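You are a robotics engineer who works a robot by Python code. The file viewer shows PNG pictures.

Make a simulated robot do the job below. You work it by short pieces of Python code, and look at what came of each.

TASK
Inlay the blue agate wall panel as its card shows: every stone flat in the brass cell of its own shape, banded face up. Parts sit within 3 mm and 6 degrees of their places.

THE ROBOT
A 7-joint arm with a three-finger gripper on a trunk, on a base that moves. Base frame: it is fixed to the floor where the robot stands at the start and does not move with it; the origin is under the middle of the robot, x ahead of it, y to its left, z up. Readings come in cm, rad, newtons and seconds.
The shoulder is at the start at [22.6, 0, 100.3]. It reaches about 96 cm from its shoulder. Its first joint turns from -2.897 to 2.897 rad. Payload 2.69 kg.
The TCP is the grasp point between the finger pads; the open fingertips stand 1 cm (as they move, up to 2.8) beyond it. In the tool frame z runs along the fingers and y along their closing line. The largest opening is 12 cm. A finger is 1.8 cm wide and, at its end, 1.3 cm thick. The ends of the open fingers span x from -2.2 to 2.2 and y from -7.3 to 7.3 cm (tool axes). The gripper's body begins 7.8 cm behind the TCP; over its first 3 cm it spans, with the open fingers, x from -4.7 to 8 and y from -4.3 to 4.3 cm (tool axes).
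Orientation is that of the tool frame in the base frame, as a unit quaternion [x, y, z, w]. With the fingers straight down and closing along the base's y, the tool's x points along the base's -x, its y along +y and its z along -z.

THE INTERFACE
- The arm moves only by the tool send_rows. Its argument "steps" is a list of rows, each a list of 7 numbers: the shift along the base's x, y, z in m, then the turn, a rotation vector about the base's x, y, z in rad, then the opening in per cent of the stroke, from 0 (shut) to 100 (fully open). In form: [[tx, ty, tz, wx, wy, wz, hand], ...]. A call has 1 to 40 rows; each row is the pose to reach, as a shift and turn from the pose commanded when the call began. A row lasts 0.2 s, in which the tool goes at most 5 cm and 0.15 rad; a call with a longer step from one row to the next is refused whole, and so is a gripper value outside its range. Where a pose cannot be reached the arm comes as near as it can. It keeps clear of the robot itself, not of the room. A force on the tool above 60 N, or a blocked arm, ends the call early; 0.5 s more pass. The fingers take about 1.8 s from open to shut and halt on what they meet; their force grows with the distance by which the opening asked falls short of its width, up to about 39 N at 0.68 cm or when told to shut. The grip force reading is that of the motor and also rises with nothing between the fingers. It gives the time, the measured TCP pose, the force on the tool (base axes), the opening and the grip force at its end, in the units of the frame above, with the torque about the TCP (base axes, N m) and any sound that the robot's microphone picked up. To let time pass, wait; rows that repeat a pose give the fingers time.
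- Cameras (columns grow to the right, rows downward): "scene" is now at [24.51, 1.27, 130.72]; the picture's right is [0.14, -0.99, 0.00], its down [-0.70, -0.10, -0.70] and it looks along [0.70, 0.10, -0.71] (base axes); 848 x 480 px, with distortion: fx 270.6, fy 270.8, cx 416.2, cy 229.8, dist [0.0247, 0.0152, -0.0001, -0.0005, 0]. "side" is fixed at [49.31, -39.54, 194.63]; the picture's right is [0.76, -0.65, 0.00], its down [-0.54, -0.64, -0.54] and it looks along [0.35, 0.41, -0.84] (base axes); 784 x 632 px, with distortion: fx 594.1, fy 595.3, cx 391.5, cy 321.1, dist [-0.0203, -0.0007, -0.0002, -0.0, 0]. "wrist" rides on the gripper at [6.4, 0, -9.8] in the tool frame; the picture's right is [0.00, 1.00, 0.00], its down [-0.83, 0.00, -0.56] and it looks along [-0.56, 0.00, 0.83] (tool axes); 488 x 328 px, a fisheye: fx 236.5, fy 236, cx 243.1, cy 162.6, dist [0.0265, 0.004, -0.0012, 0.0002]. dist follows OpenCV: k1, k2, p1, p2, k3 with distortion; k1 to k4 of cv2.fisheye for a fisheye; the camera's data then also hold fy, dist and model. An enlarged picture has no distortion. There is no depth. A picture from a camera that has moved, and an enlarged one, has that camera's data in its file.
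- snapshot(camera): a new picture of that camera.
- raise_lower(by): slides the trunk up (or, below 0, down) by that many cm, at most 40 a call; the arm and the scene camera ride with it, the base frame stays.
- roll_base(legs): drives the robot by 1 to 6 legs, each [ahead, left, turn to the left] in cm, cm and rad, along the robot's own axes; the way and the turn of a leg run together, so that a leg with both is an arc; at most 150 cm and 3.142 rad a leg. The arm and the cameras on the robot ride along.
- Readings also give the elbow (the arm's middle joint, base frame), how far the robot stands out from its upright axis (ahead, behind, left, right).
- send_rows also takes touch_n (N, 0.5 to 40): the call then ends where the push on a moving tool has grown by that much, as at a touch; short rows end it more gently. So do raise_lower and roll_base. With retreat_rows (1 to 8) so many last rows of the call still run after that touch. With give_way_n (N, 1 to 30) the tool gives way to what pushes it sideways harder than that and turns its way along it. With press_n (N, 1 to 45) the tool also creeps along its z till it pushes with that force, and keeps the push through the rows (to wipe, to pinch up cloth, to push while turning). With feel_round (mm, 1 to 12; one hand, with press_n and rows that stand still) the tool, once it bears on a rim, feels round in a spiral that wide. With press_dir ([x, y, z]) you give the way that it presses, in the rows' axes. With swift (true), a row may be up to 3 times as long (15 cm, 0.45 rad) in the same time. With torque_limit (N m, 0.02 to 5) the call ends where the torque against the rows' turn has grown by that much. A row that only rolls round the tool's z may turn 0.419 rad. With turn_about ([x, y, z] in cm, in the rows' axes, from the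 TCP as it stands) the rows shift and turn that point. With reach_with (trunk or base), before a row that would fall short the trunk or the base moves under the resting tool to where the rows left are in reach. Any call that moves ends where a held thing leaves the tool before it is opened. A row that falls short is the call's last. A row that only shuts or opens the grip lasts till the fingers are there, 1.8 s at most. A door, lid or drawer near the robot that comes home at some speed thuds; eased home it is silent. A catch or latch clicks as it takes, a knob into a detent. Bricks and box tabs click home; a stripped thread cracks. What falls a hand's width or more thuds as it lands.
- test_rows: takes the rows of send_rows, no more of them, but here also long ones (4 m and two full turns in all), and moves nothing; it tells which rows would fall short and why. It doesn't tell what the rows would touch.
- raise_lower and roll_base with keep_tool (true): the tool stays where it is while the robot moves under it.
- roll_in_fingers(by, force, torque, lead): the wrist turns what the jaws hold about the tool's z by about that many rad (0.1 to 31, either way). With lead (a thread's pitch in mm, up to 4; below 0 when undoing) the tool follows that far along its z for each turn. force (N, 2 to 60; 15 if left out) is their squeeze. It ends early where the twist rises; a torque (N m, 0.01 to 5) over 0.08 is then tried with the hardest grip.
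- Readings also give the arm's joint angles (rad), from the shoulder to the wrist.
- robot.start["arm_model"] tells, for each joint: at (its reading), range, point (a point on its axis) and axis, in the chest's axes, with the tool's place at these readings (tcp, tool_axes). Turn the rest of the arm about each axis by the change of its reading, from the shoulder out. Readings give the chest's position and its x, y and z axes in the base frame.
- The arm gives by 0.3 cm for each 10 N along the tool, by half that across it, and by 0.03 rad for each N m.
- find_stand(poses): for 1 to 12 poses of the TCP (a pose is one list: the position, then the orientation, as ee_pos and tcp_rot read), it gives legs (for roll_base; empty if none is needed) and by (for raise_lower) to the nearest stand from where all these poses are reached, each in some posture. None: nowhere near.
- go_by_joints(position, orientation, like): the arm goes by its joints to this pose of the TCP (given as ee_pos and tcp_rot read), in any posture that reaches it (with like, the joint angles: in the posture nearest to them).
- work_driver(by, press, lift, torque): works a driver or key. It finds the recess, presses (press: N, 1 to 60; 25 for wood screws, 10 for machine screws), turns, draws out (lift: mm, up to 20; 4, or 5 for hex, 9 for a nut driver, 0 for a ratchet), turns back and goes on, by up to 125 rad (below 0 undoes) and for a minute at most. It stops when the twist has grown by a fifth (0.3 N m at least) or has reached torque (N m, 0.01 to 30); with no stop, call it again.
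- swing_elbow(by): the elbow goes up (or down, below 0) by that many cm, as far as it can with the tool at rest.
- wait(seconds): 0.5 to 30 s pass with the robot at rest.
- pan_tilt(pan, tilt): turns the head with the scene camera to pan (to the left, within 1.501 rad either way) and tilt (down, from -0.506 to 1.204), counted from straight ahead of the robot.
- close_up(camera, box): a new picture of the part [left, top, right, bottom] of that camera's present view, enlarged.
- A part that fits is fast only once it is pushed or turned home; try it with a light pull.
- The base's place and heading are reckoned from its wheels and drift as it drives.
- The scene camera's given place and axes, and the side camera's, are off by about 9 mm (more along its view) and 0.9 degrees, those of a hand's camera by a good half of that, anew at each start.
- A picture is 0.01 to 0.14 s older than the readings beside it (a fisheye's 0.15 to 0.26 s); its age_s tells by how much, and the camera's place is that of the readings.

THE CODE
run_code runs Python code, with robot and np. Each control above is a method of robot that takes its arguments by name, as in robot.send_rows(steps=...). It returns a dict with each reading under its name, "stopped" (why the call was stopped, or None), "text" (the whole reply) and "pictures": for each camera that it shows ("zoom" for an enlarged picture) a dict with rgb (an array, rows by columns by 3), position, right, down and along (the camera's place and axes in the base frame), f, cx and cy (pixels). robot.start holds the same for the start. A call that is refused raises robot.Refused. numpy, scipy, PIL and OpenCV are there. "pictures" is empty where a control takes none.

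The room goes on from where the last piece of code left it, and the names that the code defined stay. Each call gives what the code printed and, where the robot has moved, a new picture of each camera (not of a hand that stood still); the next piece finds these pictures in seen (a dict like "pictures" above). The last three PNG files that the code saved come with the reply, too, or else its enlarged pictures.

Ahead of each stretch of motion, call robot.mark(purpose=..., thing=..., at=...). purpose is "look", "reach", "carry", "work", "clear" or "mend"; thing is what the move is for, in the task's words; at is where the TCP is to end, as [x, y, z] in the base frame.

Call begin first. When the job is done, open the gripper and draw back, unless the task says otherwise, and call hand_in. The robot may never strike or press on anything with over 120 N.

Request:
begin()

```text
The code runs in /workdir/runs/start0.
clock: 0.0
ee_pos: [44.75, -22.58, 103.47]
tcp_rot: [0.0, 1.0, 0.0, 0.0]
force: [0.9, -0.4, -1.0]
wrist_torque: [0.01, 0.03, 0.01]
grip_width: 11.99
grasp_force: 0.0
joint angles: [-0.557, 2.143, 1.023, 2.119, 0.805, 1.663, 1.377]
elbow: [49.35, 12.78, 121.56]
trunk travel left (down, up): [-58.0, 3.4]
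robot x, y, heading: [-0.2, 0.19, -0.003]
stands out: [56.3, 30.6, 30.6, 30.7]
chest position: [12.63, -0.14, 100.32]
chest axes: [[1.0, 0.0, 0.0], [0.0, 1.0, 0.0], [0.0, 0.0, 1.0]]
head pan, tilt: [0.141, 0.791]
at 0 s; pictures: scene, wrist, side
```

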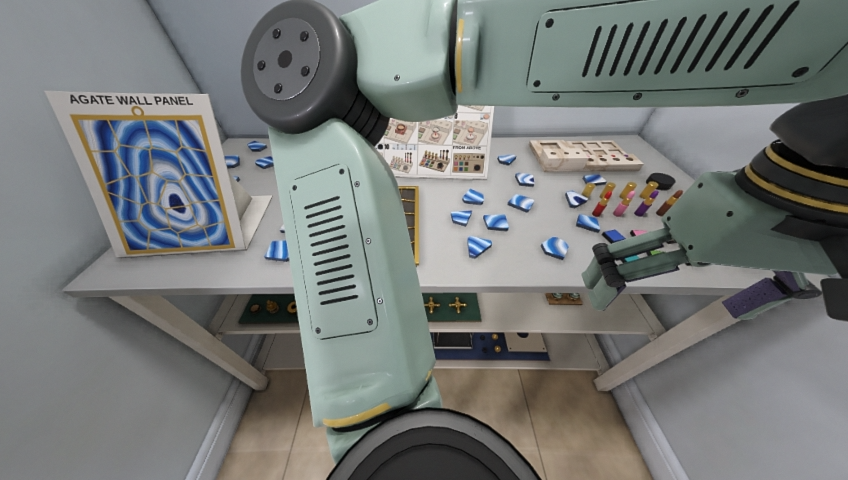

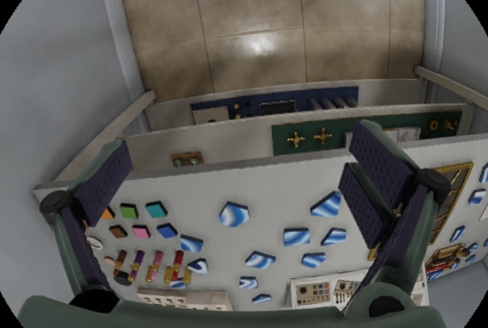

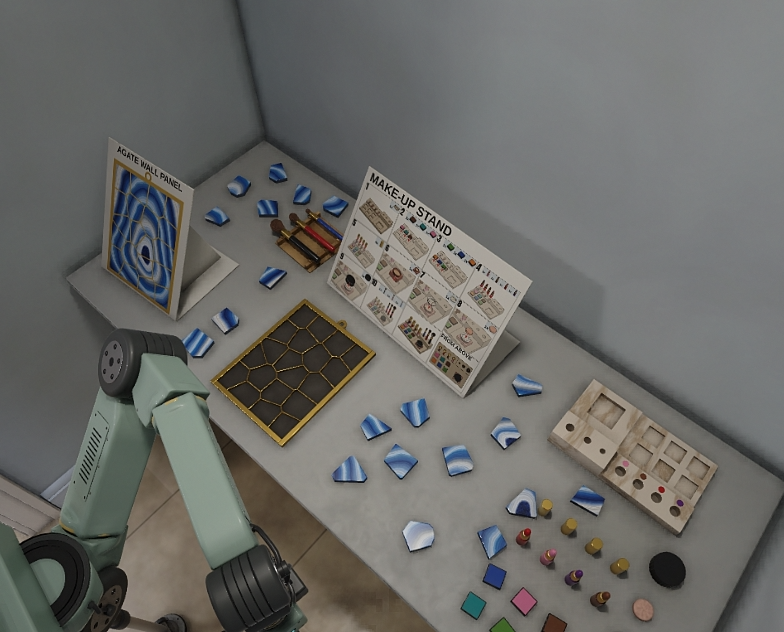

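```python
import cv2, json
from PIL import Image
print(robot.start.keys())
for k,v in robot.start.items():
    if k not in('pictures','text'): print(k,v)
for k,v in robot.start['pictures'].items():
    print(k,{a:(b if a!='rgb' else b.shape) for a,b in v.items()})
r1=robot.close_up(camera='side',box=[200,285,390,455])
r2=robot.close_up(camera='scene',box=[40,80,280,270])
for r in (r1,r2):
    print(r['text'])
    for k,v in r['pictures'].items():
        print(k,{a:(b if a!='rgb' else b.shape) for a,b in v.items()})
```

```text
dict_keys(['stopped', 'text', 'clock', 'ee_pos', 'tcp_rot', 'force', 'wrist_torque', 'grip_width', 'grasp_force', 'joint angles', 'elbow', 'trunk travel left (down, up)', 'robot x, y, heading', 'stands out', 'chest position', 'chest axes', 'head pan, tilt', 'pictures', 'arm_model'])
stopped None
clock 0.0
ee_pos [44.75, -22.58, 103.47]
tcp_rot [0.0, 1.0, 0.0, 0.0]
force [0.9, -0.4, -1.0]
wrist_torque [0.01, 0.03, 0.01]
grip_width 11.99
grasp_force 0.0
joint angles [-0.557, 2.143, 1.023, 2.119, 0.805, 1.663, 1.377]
elbow [49.35, 12.78, 121.56]
trunk travel left (down, up) [-58.0, 3.4]
robot x, y, heading [-0.2, 0.19, -0.003]
stands out [56.3, 30.6, 30.6, 30.7]
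chest position [12.63, -0.14, 100.32]
chest axes [[1.0, 0.0, 0.0], [0.0, 1.0, 0.0], [0.0, 0.0, 1.0]]
head pan, tilt [0.141, 0.791]
arm_model {'at': [-0.55606, 2.14239, 1.02294, 2.11848, 0.80512, 1.66312, 1.37724], 'range': [[-2.86234, 2.86234], [-1.15192, 2.16421], [-2.56563, 2.56563], [0.03491, 2.56563], [-2.86234, 2.86234], [-2.00713, 2.00713], [-3.00197, 3.00197]], 'point': [[10.0, 0.0, 10.0], [10.0, 0.0, 0.0], [17.71, 4.79, 5.84], [36.46, 12.9, 21.02], [36.79, 1.37, 24.52], [32.1, -22.55, 26.78], [32.1, -22.55, 19.78]], 'axis': [[0.0, 0.0, -1.0], [0.5278, -0.8493, 0.0], [0.7143, 0.4439, 0.541], [0.6672, -0.1986, -0.7179], [-0.1917, -0.9771, 0.0922], [0.9813, -0.1925, -0.0001], [-0.0002, -0.0001, -1.0]], 'slides': [False, False, False, False, False, False, False], 'tcp': [32.1, -22.55, 3.24], 'tool_axes': [[-1.0, 0.0002, 0.0002], [0.0002, 1.0, -0.0001], [-0.0002, -0.0001, -1.0]]}
scene {'position': array([ 24.51,   1.27, 130.72]), 'right': array([ 0.1412, -0.99  ,  0.    ]), 'down': array([-0.7035, -0.1003, -0.7036]), 'along': array([ 0.6965,  0.0993, -0.7106]), 'f': 270.6, 'cx': 416.2, 'cy': 229.8, 'fy': 270.8, 'dist': array([ 0.0247,  0.0152, -0.0001, -0.0005,  0.    ]), 'model': 'radial', 'age_s': 0.021, 'rgb': (480, 848, 3)}
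wrist {'position': array([ 38.29, -22.57, 113.32]), 'right': array([-0.0046,  1.    , -0.0015]), 'down': array([0.8312, 0.0047, 0.556 ]), 'along': array([ 0.556 ,  0.0014, -0.8312]), 'f': 236.5, 'cx': 243.1, 'cy': 162.6, 'fy': 236.0, 'dist': array([ 0.0265,  0.004 , -0.0012,  0.0002]), 'model': 'fisheye', 'age_s': 0.18, 'rgb': (328, 488, 3)}
side {'position': array([ 49.31, -39.54, 194.63]), 'right': array([ 0.7624, -0.6471,  0.    ]), 'down': array([-0.5446, -0.6416, -0.5401]), 'along': array([ 0.3495,  0.4118, -0.8416]), 'f': 594.1, 'cx': 391.5, 'cy': 321.1, 'fy': 595.3, 'dist': array([-0.0203, -0.0007, -0.0002, -0.    ,  0.    ]), 'model': 'radial', 'age_s': 0.045, 'rgb': (632, 784, 3)}
3.74 times; it has an f, cx and cy of its own
zoom {'position': array([ 49.31, -39.54, 194.63]), 'right': array([ 0.7624, -0.6471,  0.    ]), 'down': array([-0.5446, -0.6416, -0.5401]), 'along': array([ 0.3495,  0.4118, -0.8416]), 'f': 2221.1, 'cx': 753.9, 'cy': 134.7, 'age_s': 0.045, 'rgb': (636, 784, 3)}
2.58 times; it has an f, cx and cy of its own
zoom {'position': array([ 24.51,   1.27, 130.72]), 'right': array([ 0.1412, -0.99  ,  0.    ]), 'down': array([-0.7035, -0.1003, -0.7036]), 'along': array([ 0.6965,  0.0993, -0.7106]), 'f': 697.8, 'cx': 1043.4, 'cy': 378.9, 'age_s': 0.021, 'rgb': (482, 848, 3)}
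at 0 s; pictures: 002_zoom.png, 003_zoom.png
```

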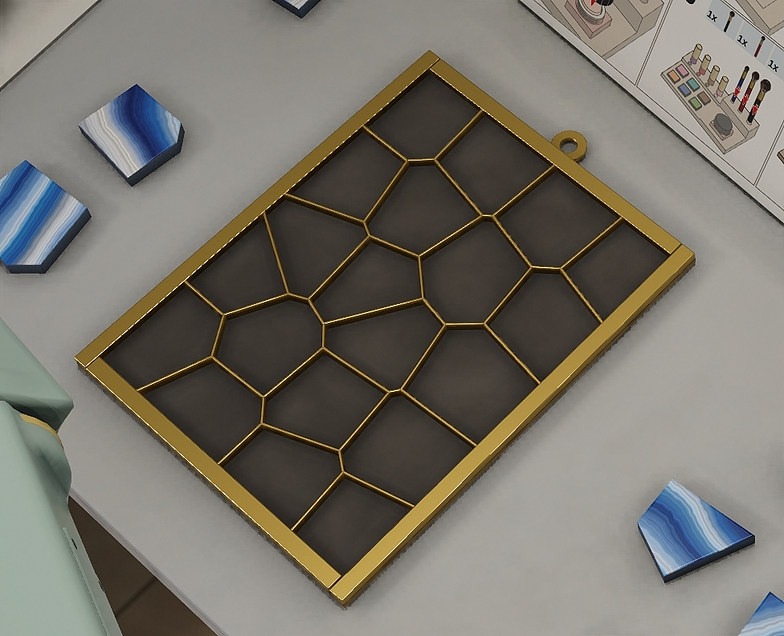

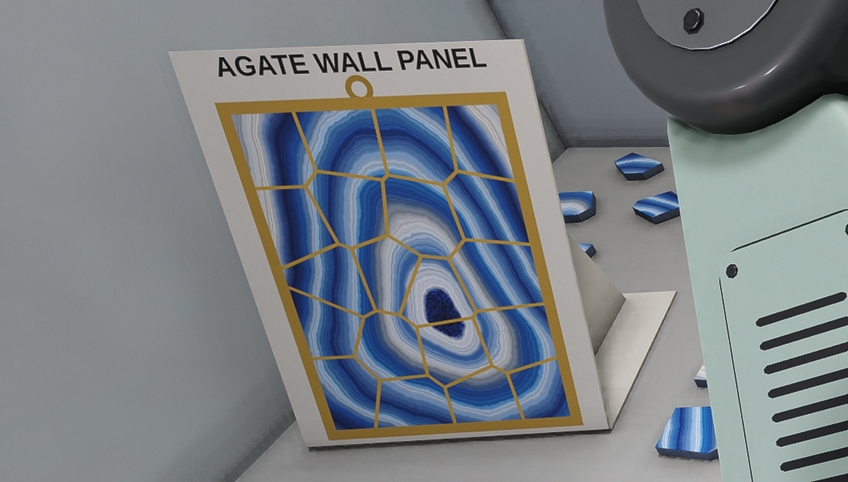

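```python
import pickle
Z={}
def cu(name,cam,box):
    r=robot.close_up(camera=cam,box=box)
    p=r['pictures']['zoom']; Z[name]=p
    print(name,r['text'].split('\n')[0],p['f'],p['cx'],p['cy'],p['rgb'].shape)
    return p
cu('s_far','side',[195,150,355,260])
cu('s_mid','side',[170,250,310,370])
cu('s_r1','side',[325,385,485,500])
```

```text
s_far 4.88 times; it has an f, cx and cy of its own 2896.6 961.7 884.6 (636, 784, 3)
s_mid 5.29 times; it has an f, cx and cy of its own 3144.9 1195.9 376.8 (636, 784, 3)
s_r1 4.89 times; it has an f, cx and cy of its own 2904.1 325.6 -275.5 (636, 784, 3)
at 0 s; pictures: 004_zoom.png, 005_zoom.png, 006_zoom.png
```

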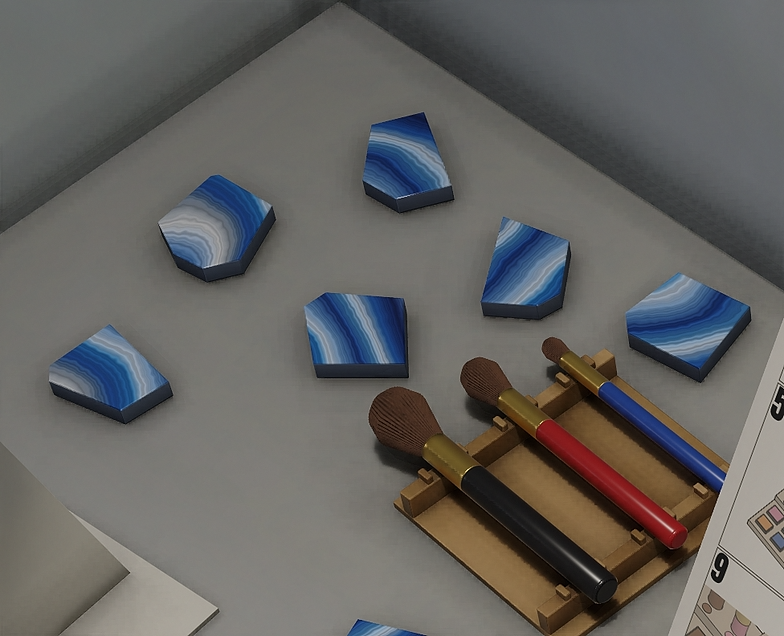

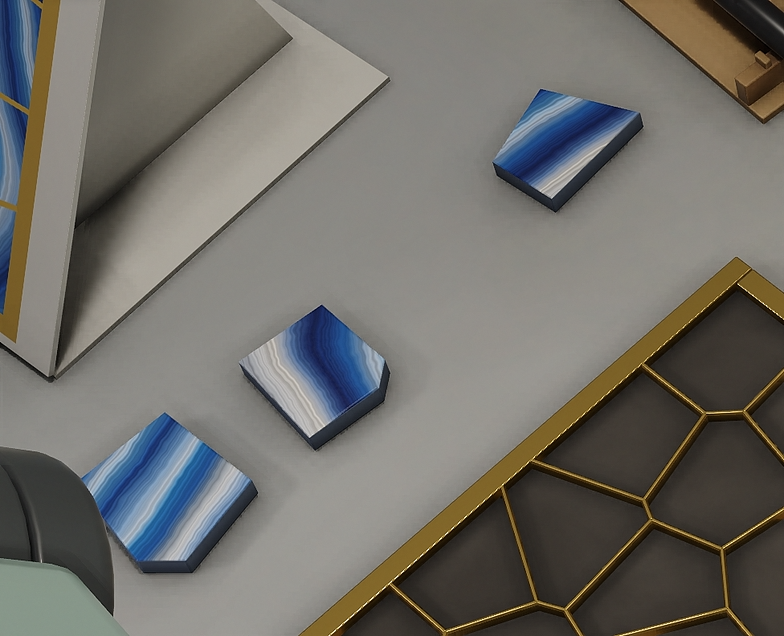

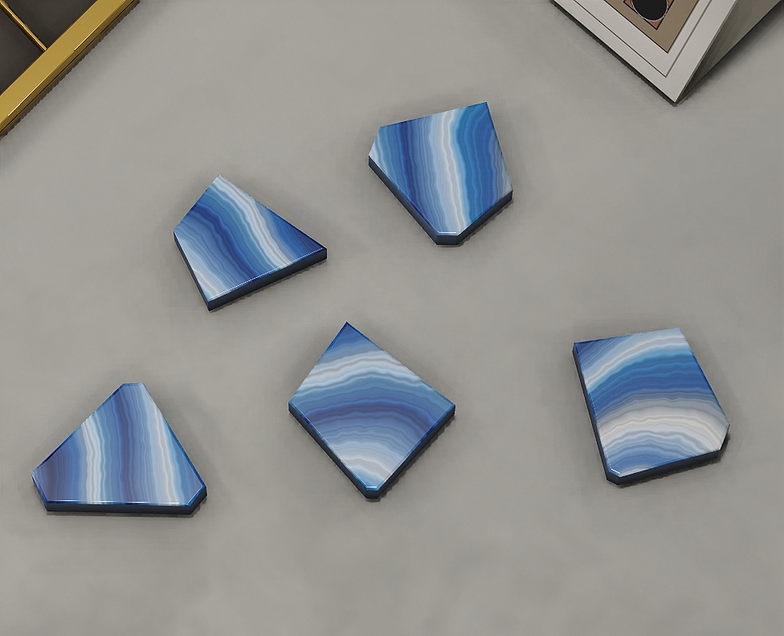

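```python
cu('s_r2','side',[470,365,630,470])
cu('s_r3','side',[390,475,620,570])
cu('c_r','scene',[440,140,620,270])
```

```text
s_r2 4.87 times; it has an f, cx and cy of its own 2892.2 -382.6 -152.2 (636, 784, 3)
s_r3 3.39 times; it has an f, cx and cy of its own 2011.2 5.0 -365.8 (636, 784, 3)
c_r 3.72 times; it has an f, cx and cy of its own 1006.3 7.4 332.5 (482, 848, 3)
at 0 s; pictures: 007_zoom.png, 008_zoom.png, 009_zoom.png
```

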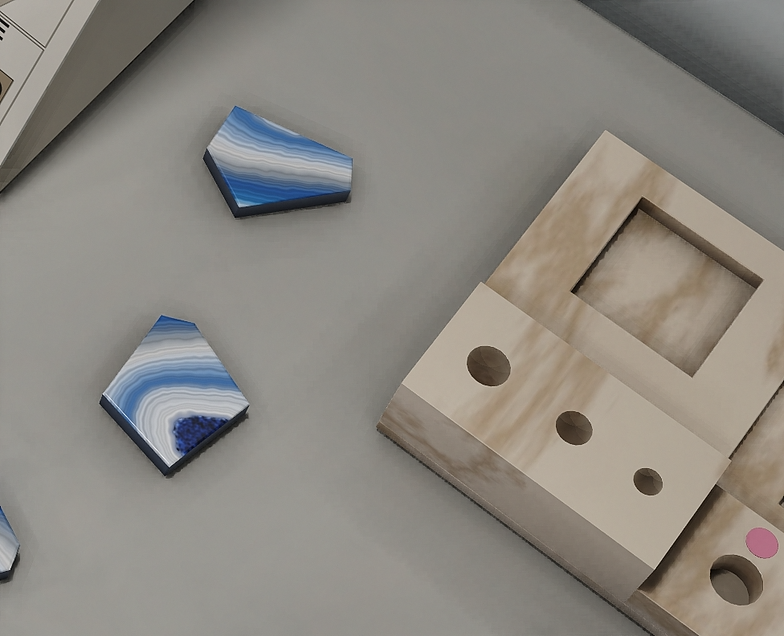

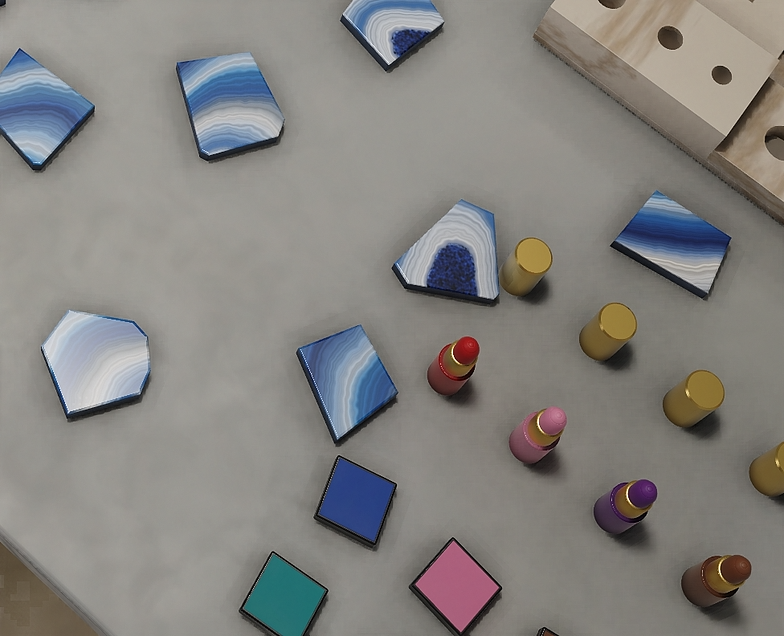

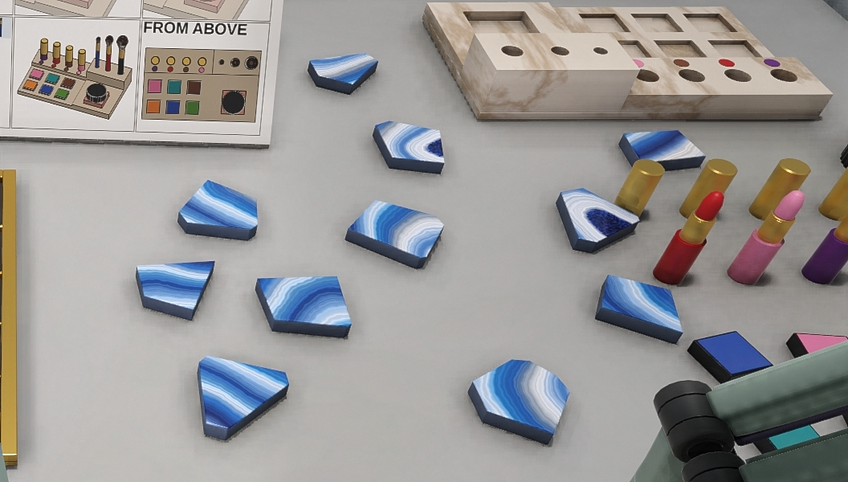

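```python
from scipy.spatial.transform import Rotation as Rot
def camR(c): 
    M=np.array([c['right'],c['down'],c['along']],float)
    U,_,Vt=np.linalg.svd(M); return U@Vt
def norm_xy(c,uv):
    uv=np.asarray(uv,float).reshape(-1,2)
    fy=c.get('fy',c['f'])
    K=np.array([[c['f'],0,c['cx']],[0,fy,c['cy']],[0,0,1]])
    if 'dist' in c and c['dist'] is not None:
        if c['model']=='fisheye':
            return cv2.fisheye.undistortPoints(uv[:,None,:],K,np.asarray(c['dist'],float)).reshape(-1,2)
        return cv2.undistortPoints(uv[:,None,:],K,np.asarray(c['dist'],float)).reshape(-1,2)
    return (uv-[c['cx'],c['cy']])/[c['f'],fy]
def rays(c,uv):
    n=norm_xy(c,uv); d=np.c_[n,np.ones(len(n))]@camR(c)
    return d/np.linalg.norm(d,axis=1)[:,None]
def onz(c,uv,z):
    d=rays(c,uv); o=np.asarray(c['position'],float)
    return o+d*((z-o[2])/d[:,2])[:,None]
def proj(c,P):
    P=np.asarray(P,float).reshape(-1,3)
    q=(P-c['position'])@camR(c).T
    fy=c.get('fy',c['f'])
    if 'dist' in c and c['dist'] is not None:
        k=c['dist']
        if c['model']=='fisheye':
            r=np.hypot(q[:,0],q[:,1]); th=np.arctan2(r,q[:,2])
            td=th*(1+k[0]*th**2+k[1]*th**4+k[2]*th**6+k[3]*th**8)
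            s=td/np.maximum(r,1e-9); x=q[:,0]*s;y=q[:,1]*s
        else:
            x0=q[:,0]/q[:,2];y0=q[:,1]/q[:,2];r2=x0*x0+y0*y0
            s=1+k[0]*r2+k[1]*r2**2+k[4]*r2**3
            x=x0*s+2*k[2]*x0*y0+k[3]*(r2+2*x0*x0); y=y0*s+k[2]*(r2+2*y0*y0)+2*k[3]*x0*y0
    else:
        x=q[:,0]/q[:,2];y=q[:,1]/q[:,2]
    return np.c_[x*c['f']+c['cx'],y*fy+c['cy']]
def tri(obs):
    A=np.zeros((3,3));b=np.zeros(3);L=[]
    for c,uv in obs:
        d=rays(c,uv)[0];o=np.asarray(c['position'],float);M=np.eye(3)-np.outer(d,d);A+=M;b+=M@o;L.append((M,o))
    P=np.linalg.solve(A,b)
    return P,[round(float(np.linalg.norm(M@(P-o))),2) for M,o in L]
Z['s_panel']=r1['pictures']['zoom']; Z['c_card']=r2['pictures']['zoom']
for a,b in [((573,343),(375,201)),((679,328),(0,0)),((486,102),(208,180)),((326,250),(214,262)),((219,176),(136,266)),((346,322),(259,278))]:
    if b[0]: print(tri([(Z['s_r1'],a),(Z['c_r'],b)]))
print(tri([(Z['s_r3'],(657,191)),(Z['c_r'],(624,132))]))
print(tri([(Z['s_r3'],(468,347)),(Z['c_r'],(712,200))]))
def rect(c,x0,x1,y0,y1,z,ppc):
    # top view: picture up = +x, picture left = +y
    H=int(round((x1-x0)*ppc));W=int(round((y1-y0)*ppc))
    xs=x1-(np.arange(H))/ppc; ys=y1-(np.arange(W))/ppc
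    X,Y=np.meshgrid(xs,ys,indexing='ij')
    uv=proj(c,np.c_[X.ravel(),Y.ravel(),np.full(X.size,z)]).astype(np.float32)
    return cv2.remap(c['rgb'],uv[:,0].reshape(H,W),uv[:,1].reshape(H,W),cv2.INTER_CUBIC)
S0=robot.start['pictures']
```

```text
(array([ 82.19071424, -15.4744214 ,  88.5080922 ]), [0.39, 0.39])
(array([87.68042847, -4.71448494, 85.05974037]), [0.35, 0.35])
(array([78.51594387, -5.24338511, 84.82442099]), [0.27, 0.27])
(array([7.72893189e+01, 5.12399892e-02, 8.48401522e+01]), [0.24, 0.24])
(array([77.05669257, -8.18305087, 85.06509485]), [0.32, 0.32])
(array([ 98.13385329, -37.16389111,  85.48195222]), [0.4, 0.4])
(array([ 82.48888705, -36.23477632,  90.61027638]), [0.35, 0.35])
at 0 s; pictures: none, as the robot has not moved
```

```python
im=rect(S0['side'],55,125,-65,70,85,9)
im=np.ascontiguousarray(im)
for x in range(60,125,10):
    cv2.line(im,(0,(125-x)*9),(12,(125-x)*9),(255,0,0),1);cv2.putText(im,str(x),(14,(125-x)*9+4),0,0.4,(255,0,0),1)
for y in range(-60,70,10):
    cv2.line(im,((70-y)*9,0),((70-y)*9,12),(255,0,0),1);cv2.putText(im,str(y),((70-y)*9-8,24),0,0.4,(255,0,0),1)
Image.fromarray(im).save('top.png')
cu('s_p1','side',[205,335,325,450]);cu('s_p2','side',[262,292,382,400])
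im=rect(Z['s_panel'],66,98,0,26,84.6,32);Image.fromarray(im).save('panel.png')
```

```text
s_p1 5.52 times; it has an f, cx and cy of its own 3280.7 1092.2 -76.6 (636, 784, 3)
s_p2 5.90 times; it has an f, cx and cy of its own 3502.4 802.4 171.4 (636, 784, 3)
at 0 s; pictures: top.png, panel.png
```

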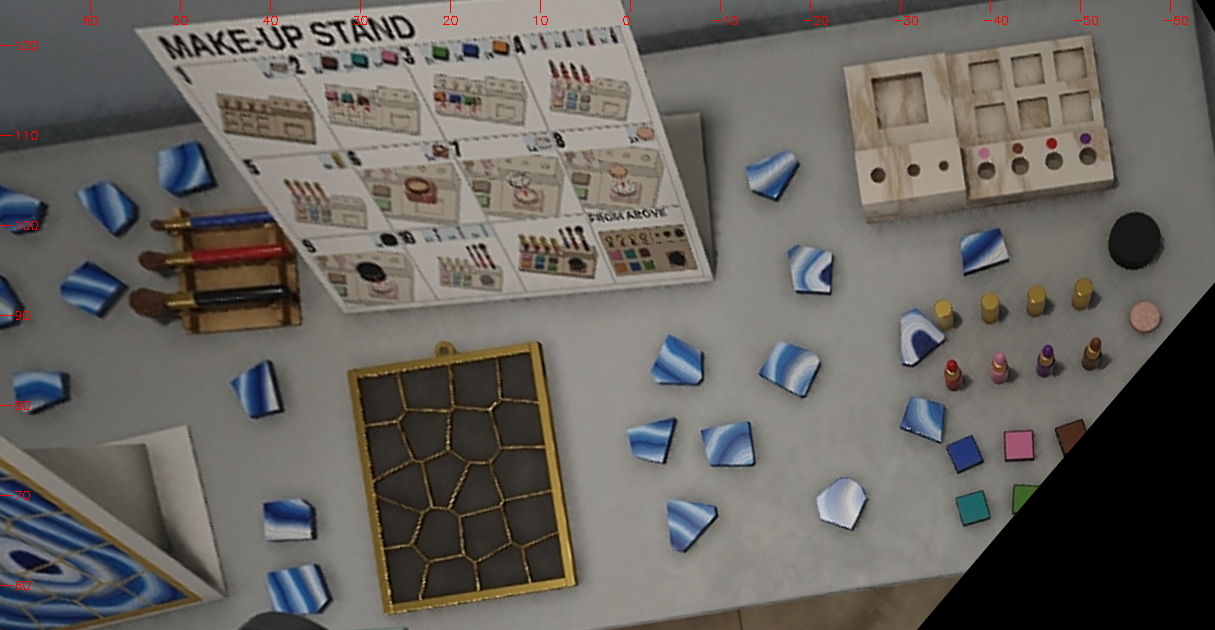

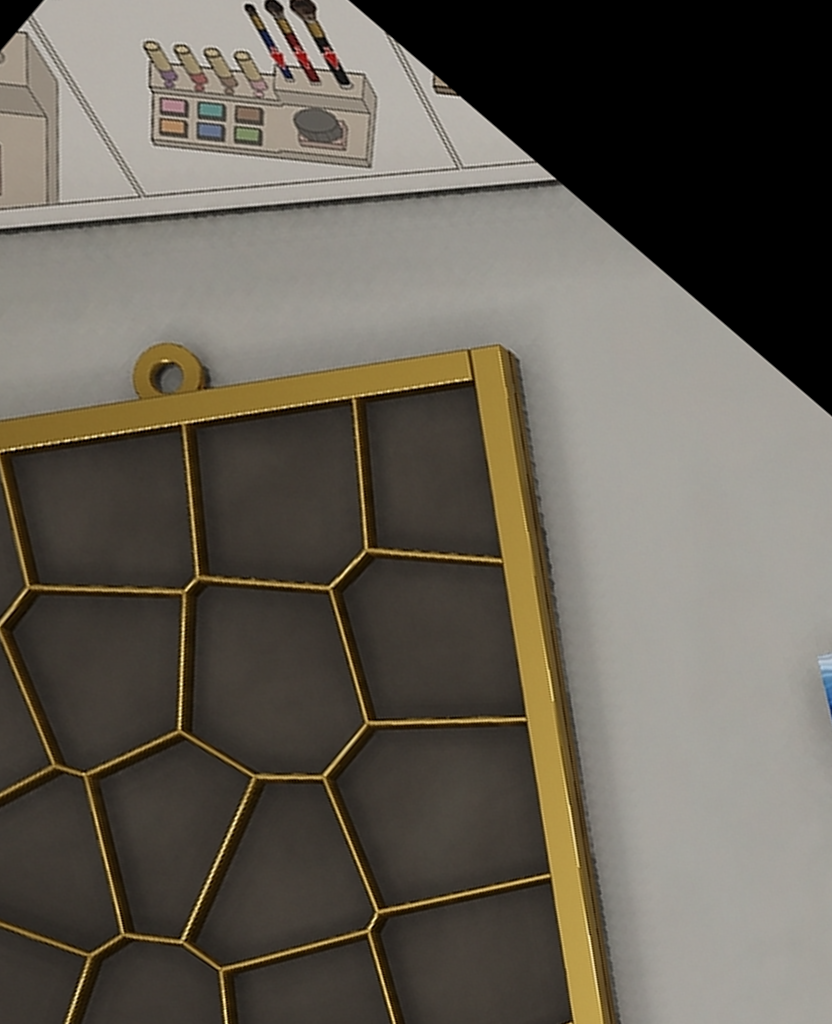

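```python
import time
cu('c_fing','scene',[570,215,700,320])
cu('w_r','wrist',[320,110,470,270])
cu('w_l','wrist',[30,120,180,280])
```

```text
c_fing 4.65 times; it has an f, cx and cy of its own 1257.9 -563.7 67.8 (482, 848, 3)
w_r 1.77 times; it has an f, cx and cy of its own 418.9 -141.7 162.1 (488, 488, 3)
w_l 1.90 times; it has an f, cx and cy of its own 448.6 611.2 130.4 (488, 488, 3)
at 0 s; pictures: 012_zoom.png, 013_zoom.png, 014_zoom.png
```

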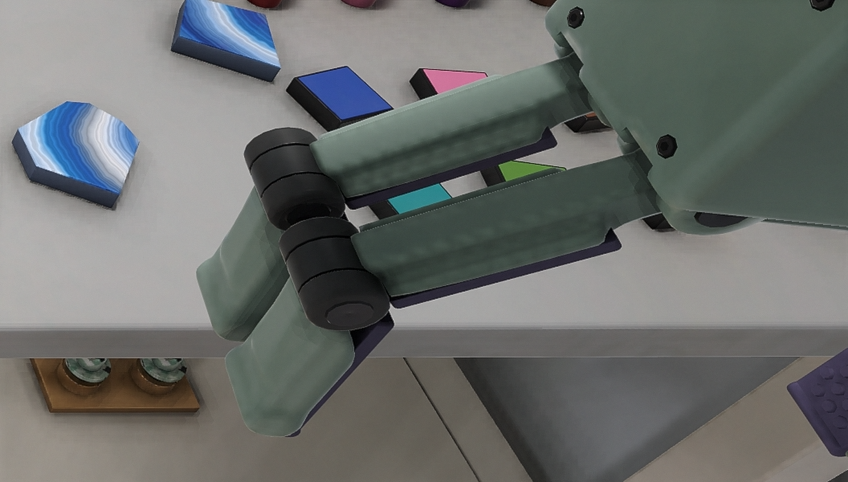

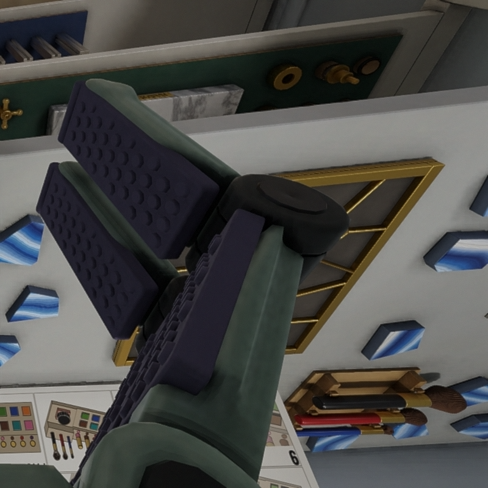

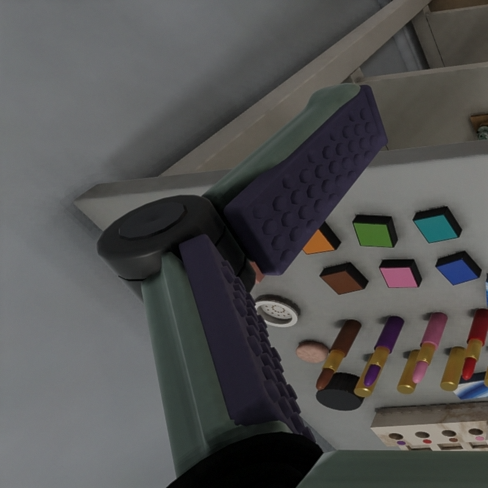

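```python
cu('s_card','side',[55,125,275,335])
cu('s_card2','side',[315,155,545,405])
cu('c_low','scene',[180,260,680,480])
```

```text
s_card 3.01 times; it has an f, cx and cy of its own 1787.5 1078.1 593.9 (636, 784, 3)
s_card2 2.54 times; it has an f, cx and cy of its own 1511.0 293.7 422.7 (636, 784, 3)
c_low 1.75 times; it has an f, cx and cy of its own 472.9 401.7 55.8 (482, 848, 3)
at 0 s; pictures: 015_zoom.png, 016_zoom.png, 017_zoom.png
```

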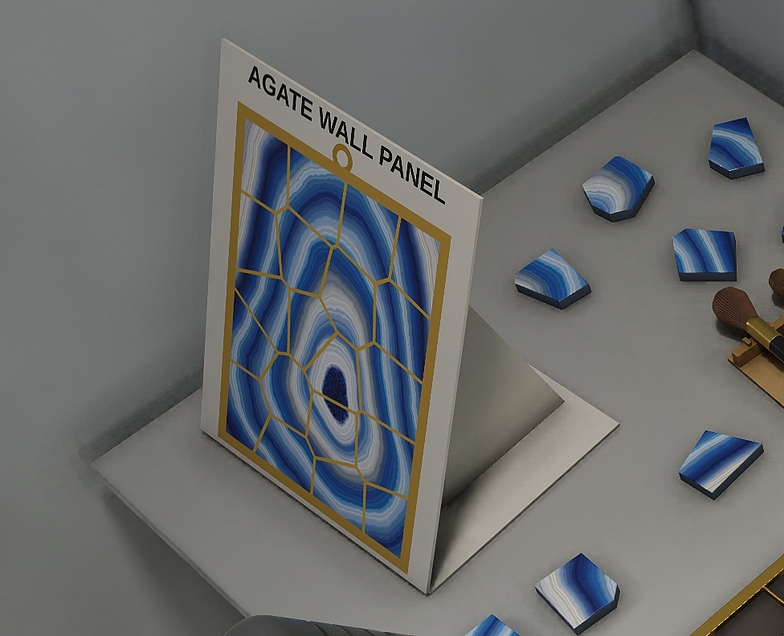

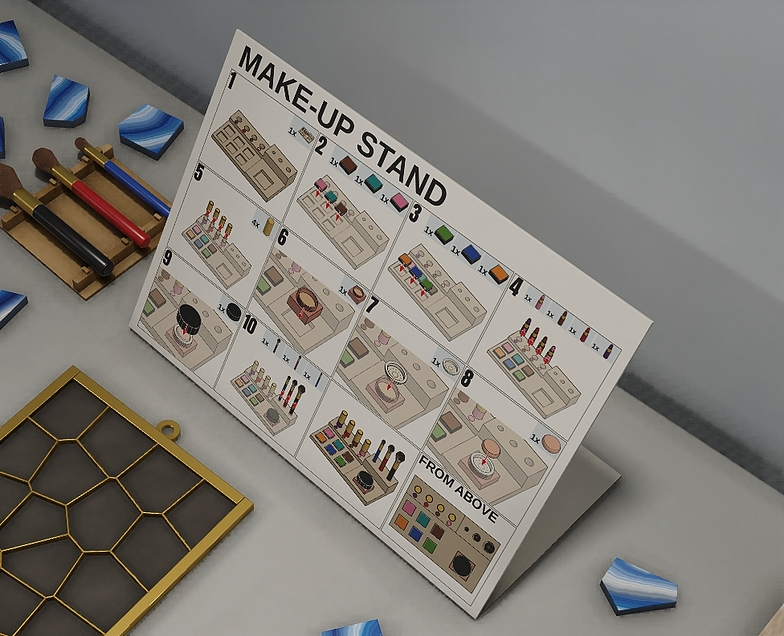

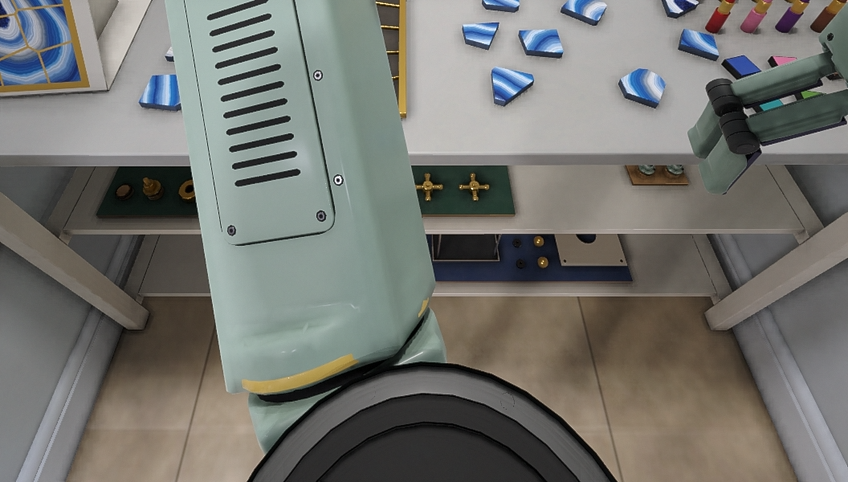

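```python
np.set_printoptions(precision=2,suppress=True,linewidth=160)
print('agate card TL',tri([(Z['s_card'],(222,39)),(Z['c_card'],(168,52))]))
print('agate card TR',tri([(Z['s_card'],(482,197)),(Z['c_card'],(525,40))]))
print('agate card BR',tri([(Z['s_card'],(428,594)),(Z['c_card'],(611,430))]))
print('agate card BL',tri([(Z['s_card'],(201,430)),(Z['c_card'],(307,446))]))
print('agate foot back R',tri([(Z['s_card'],(619,424)),(Z['c_card'],(676,291))]))
print('table FL',tri([(Z['s_card'],(92,465)),(S0['scene'],(63,290))]))
print('table BL',tri([(Z['s_card'],(693,50)),(Z['c_card'],(567,147))]))
print('mk BR',tri([(Z['s_card2'],(474,617)),(Z['c_r'],(269,146))]))
print('table BR',tri([(S0['side'],(783,481)),(S0['scene'],(640,135))]))
zt=84.0
print('mk BL',onz(Z['s_card2'],(130,329),zt),'BR',onz(Z['s_card2'],(474,617),zt),'foot',onz(Z['s_card2'],(621,477),zt))
# front edge
print(onz(S0['scene'],[(63,290),(250,289),(450,288),(700,288)],zt))
print('floor pts',onz(Z['c_low'],[(127,330),(143,328),(712,330),(730,328),(40,470),(125,330),(815,460),(735,330)],0))
# make-up card: top corners, assuming they lie straight behind bottom corners
BL=onz(Z['s_card2'],(130,329),zt)[0];BR=onz(Z['s_card2'],(474,617),zt)[0]
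e=(BL-BR)/np.linalg.norm(BL-BR)
for B,uv in((BL,(237,29)),(BR,(654,322))):
    d=rays(Z['s_card2'],uv)[0];o=Z['s_card2']['position'];t=((B-o)@e)/(d@e);print(o+t*d)
print(np.degrees(np.arctan2(-e[0],e[1])))
```

```text
agate card TL (array([ 68.54,  73.98, 111.11]), [0.46, 0.46])
agate card TR (array([ 74.4 ,  48.94, 111.19]), [0.42, 0.42])
agate card BR (array([58.86, 45.13, 83.89]), [0.39, 0.39])
agate card BL (array([53.07, 69.64, 84.31]), [0.48, 0.48])
agate foot back R (array([78.08, 49.38, 84.02]), [0.41, 0.41])
table FL (array([45.23, 72.59, 83.58]), [0.54, 0.54])
table BL (array([106.66,  81.55,  84.  ]), [0.61, 0.61])
mk BR (array([93.85, -9.5 , 84.45]), [0.47, 0.47])
table BR (array([126.46, -61.76,  85.71]), [1.28, 1.28])
mk BL [[90.47 31.88 84.  ]] BR [[94.29 -8.93 84.  ]] foot [[112.92  -7.6   84.  ]]
[[ 45.2   71.17  84.  ]
 [ 49.39  37.97  84.  ]
 [ 55.05  -1.21  84.  ]
 [ 62.37 -48.86  84.  ]]
floor pts [[ 48.66  73.28   0.  ]
 [ 49.63  69.6    0.  ]
 [ 69.07 -69.83   0.  ]
 [ 70.16 -74.39   0.  ]
 [ 21.79  77.     0.  ]
 [ 48.59  73.77   0.  ]
 [ 46.29 -83.58   0.  ]
 [ 69.87 -75.46   0.  ]]
[105.16  33.25 110.06]
[109.94  -7.47 108.57]
5.34814883578027
at 0 s; pictures: none, as the robot has not moved
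```

```python
im=rect(Z['s_panel'],55,89,3,33,84.9,34);Image.fromarray(im).save('panel.png')
c=cu('c_card2','scene',[62,100,250,262])
```

```text
c_card2 3.03 times; it has an f, cx and cy of its own 820.5 1171.1 385.4 (482, 848, 3)
at 0 s; pictures: panel.png
```

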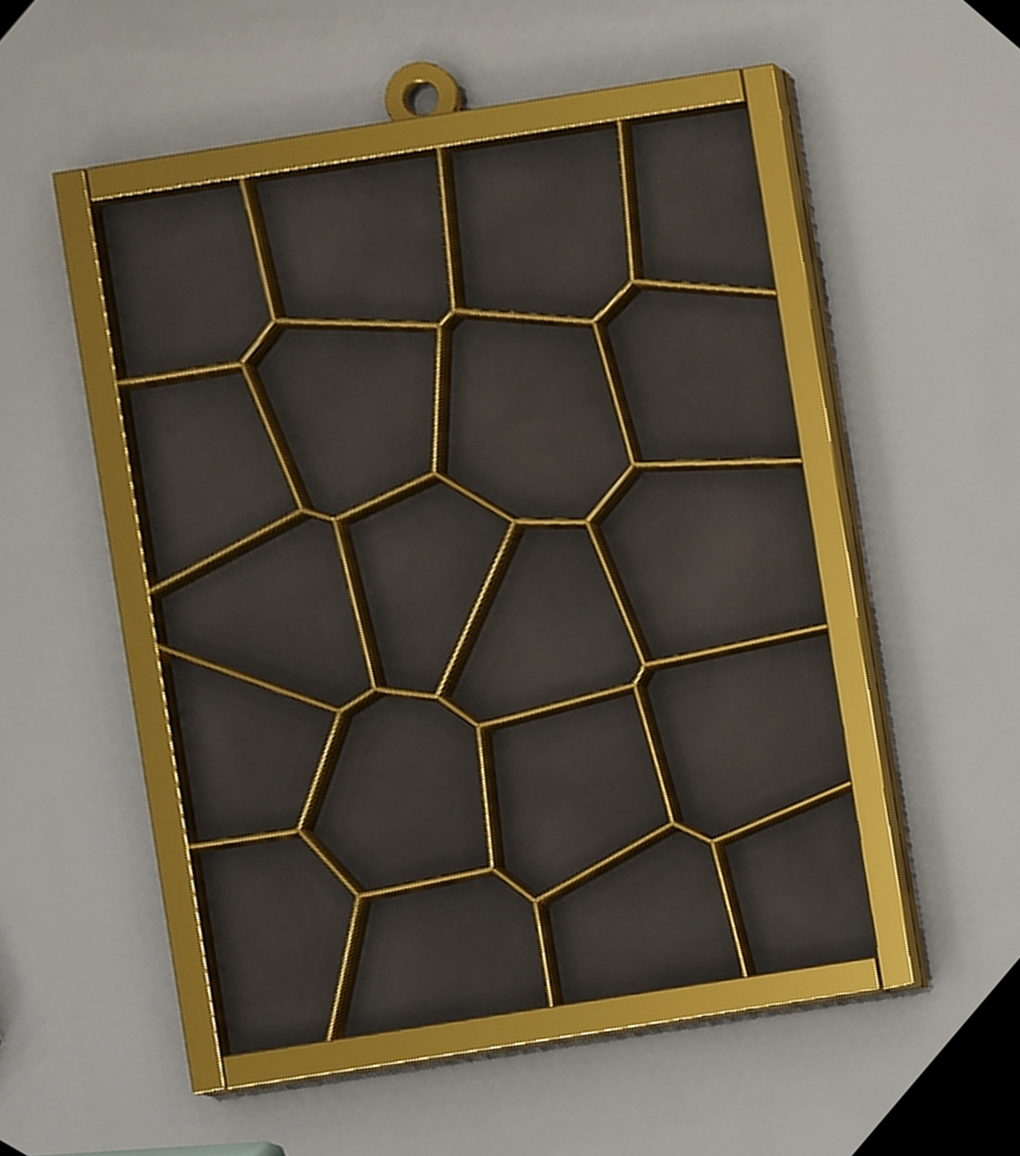

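```python
spx=[(277,173),(238,185),(302,195),(335,205),(267,208),(216,216),(272,276),(226,320),(198,343),(415,411),(374,427),(400,461),(349,470),(457,460),(526,385),(505,432),(521,503),(587,500),(492,541),(418,535)]
SC=[];tiles=[];SP=[]
for i,(u,v) in enumerate(spx):
    r=robot.close_up(camera='side',box=[u-60,v-50,u+60,v+50]);p=r['pictures']['zoom'];SC.append(p)
    P=onz(S0['side'],(u,v),85)[0];SP.append(P)
    t=rect(p,P[0]-4.5,P[0]+4.5,P[1]-4.5,P[1]+4.5,85,40).copy()
    cv2.putText(t,str(i),(5,25),0,0.8,(255,0,0),2);tiles.append(t)
    print(i,P,p['f'])
Image.fromarray(np.vstack([np.hstack(tiles[r*4:r*4+4]) for r in range(3)])).save('st1.png')
Image.fromarray(np.vstack([np.hstack(tiles[r*4:r*4+4]) for r in range(3,5)])).save('st2.png')
# card rectified
src=np.float32([(233,114),(498,106),(569,416),(337,430)])
Hc=cv2.getPerspectiveTransform(src,np.float32([(40,40),(40+19.4*34,40),(40+19.4*34,40+25.5*34),(40,40+25.5*34)]))
card=cv2.warpPerspective(Z['c_card']['rgb'],Hc,(740,950),flags=cv2.INTER_CUBIC);Image.fromarray(card).save('card.png')
```

```text
0 [101.73  68.49  85.  ] 3762.5
1 [91.59 71.4  85.  ] 3759.3
2 [102.09  57.79  85.  ] 3768.7
3 [106.38  49.61  85.  ] 3774.9
4 [92.8  59.83 85.  ] 3768.7
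5 [81.66 65.82 85.  ] 3762.5
6 [81.8  41.35 85.  ] 3778.1
7 [67.28 37.87 85.  ] 3774.9
8 [59.56 36.73 85.  ] 3771.8
9 [84.62 -5.19 85.  ] 3781.2
10 [76.21 -2.52 85.  ] 3774.9
11 [ 75.6  -11.07  85.  ] 3771.8
12 [67.09 -6.16 85.  ] 3768.7
13 [ 84.02 -17.97  85.  ] 3765.5
14 [105.83 -15.64  85.  ] 3771.8
15 [ 95.12 -19.97  85.  ] 3768.7
16 [ 87.33 -31.52  85.  ] 3743.9
17 [ 97.01 -39.07  85.  ] 3737.7
18 [ 78.46 -32.8   85.  ] 3737.7
19 [ 69.13 -23.5   85.  ] 3750.1
at 0 s; pictures: st1.png, st2.png, card.png
```

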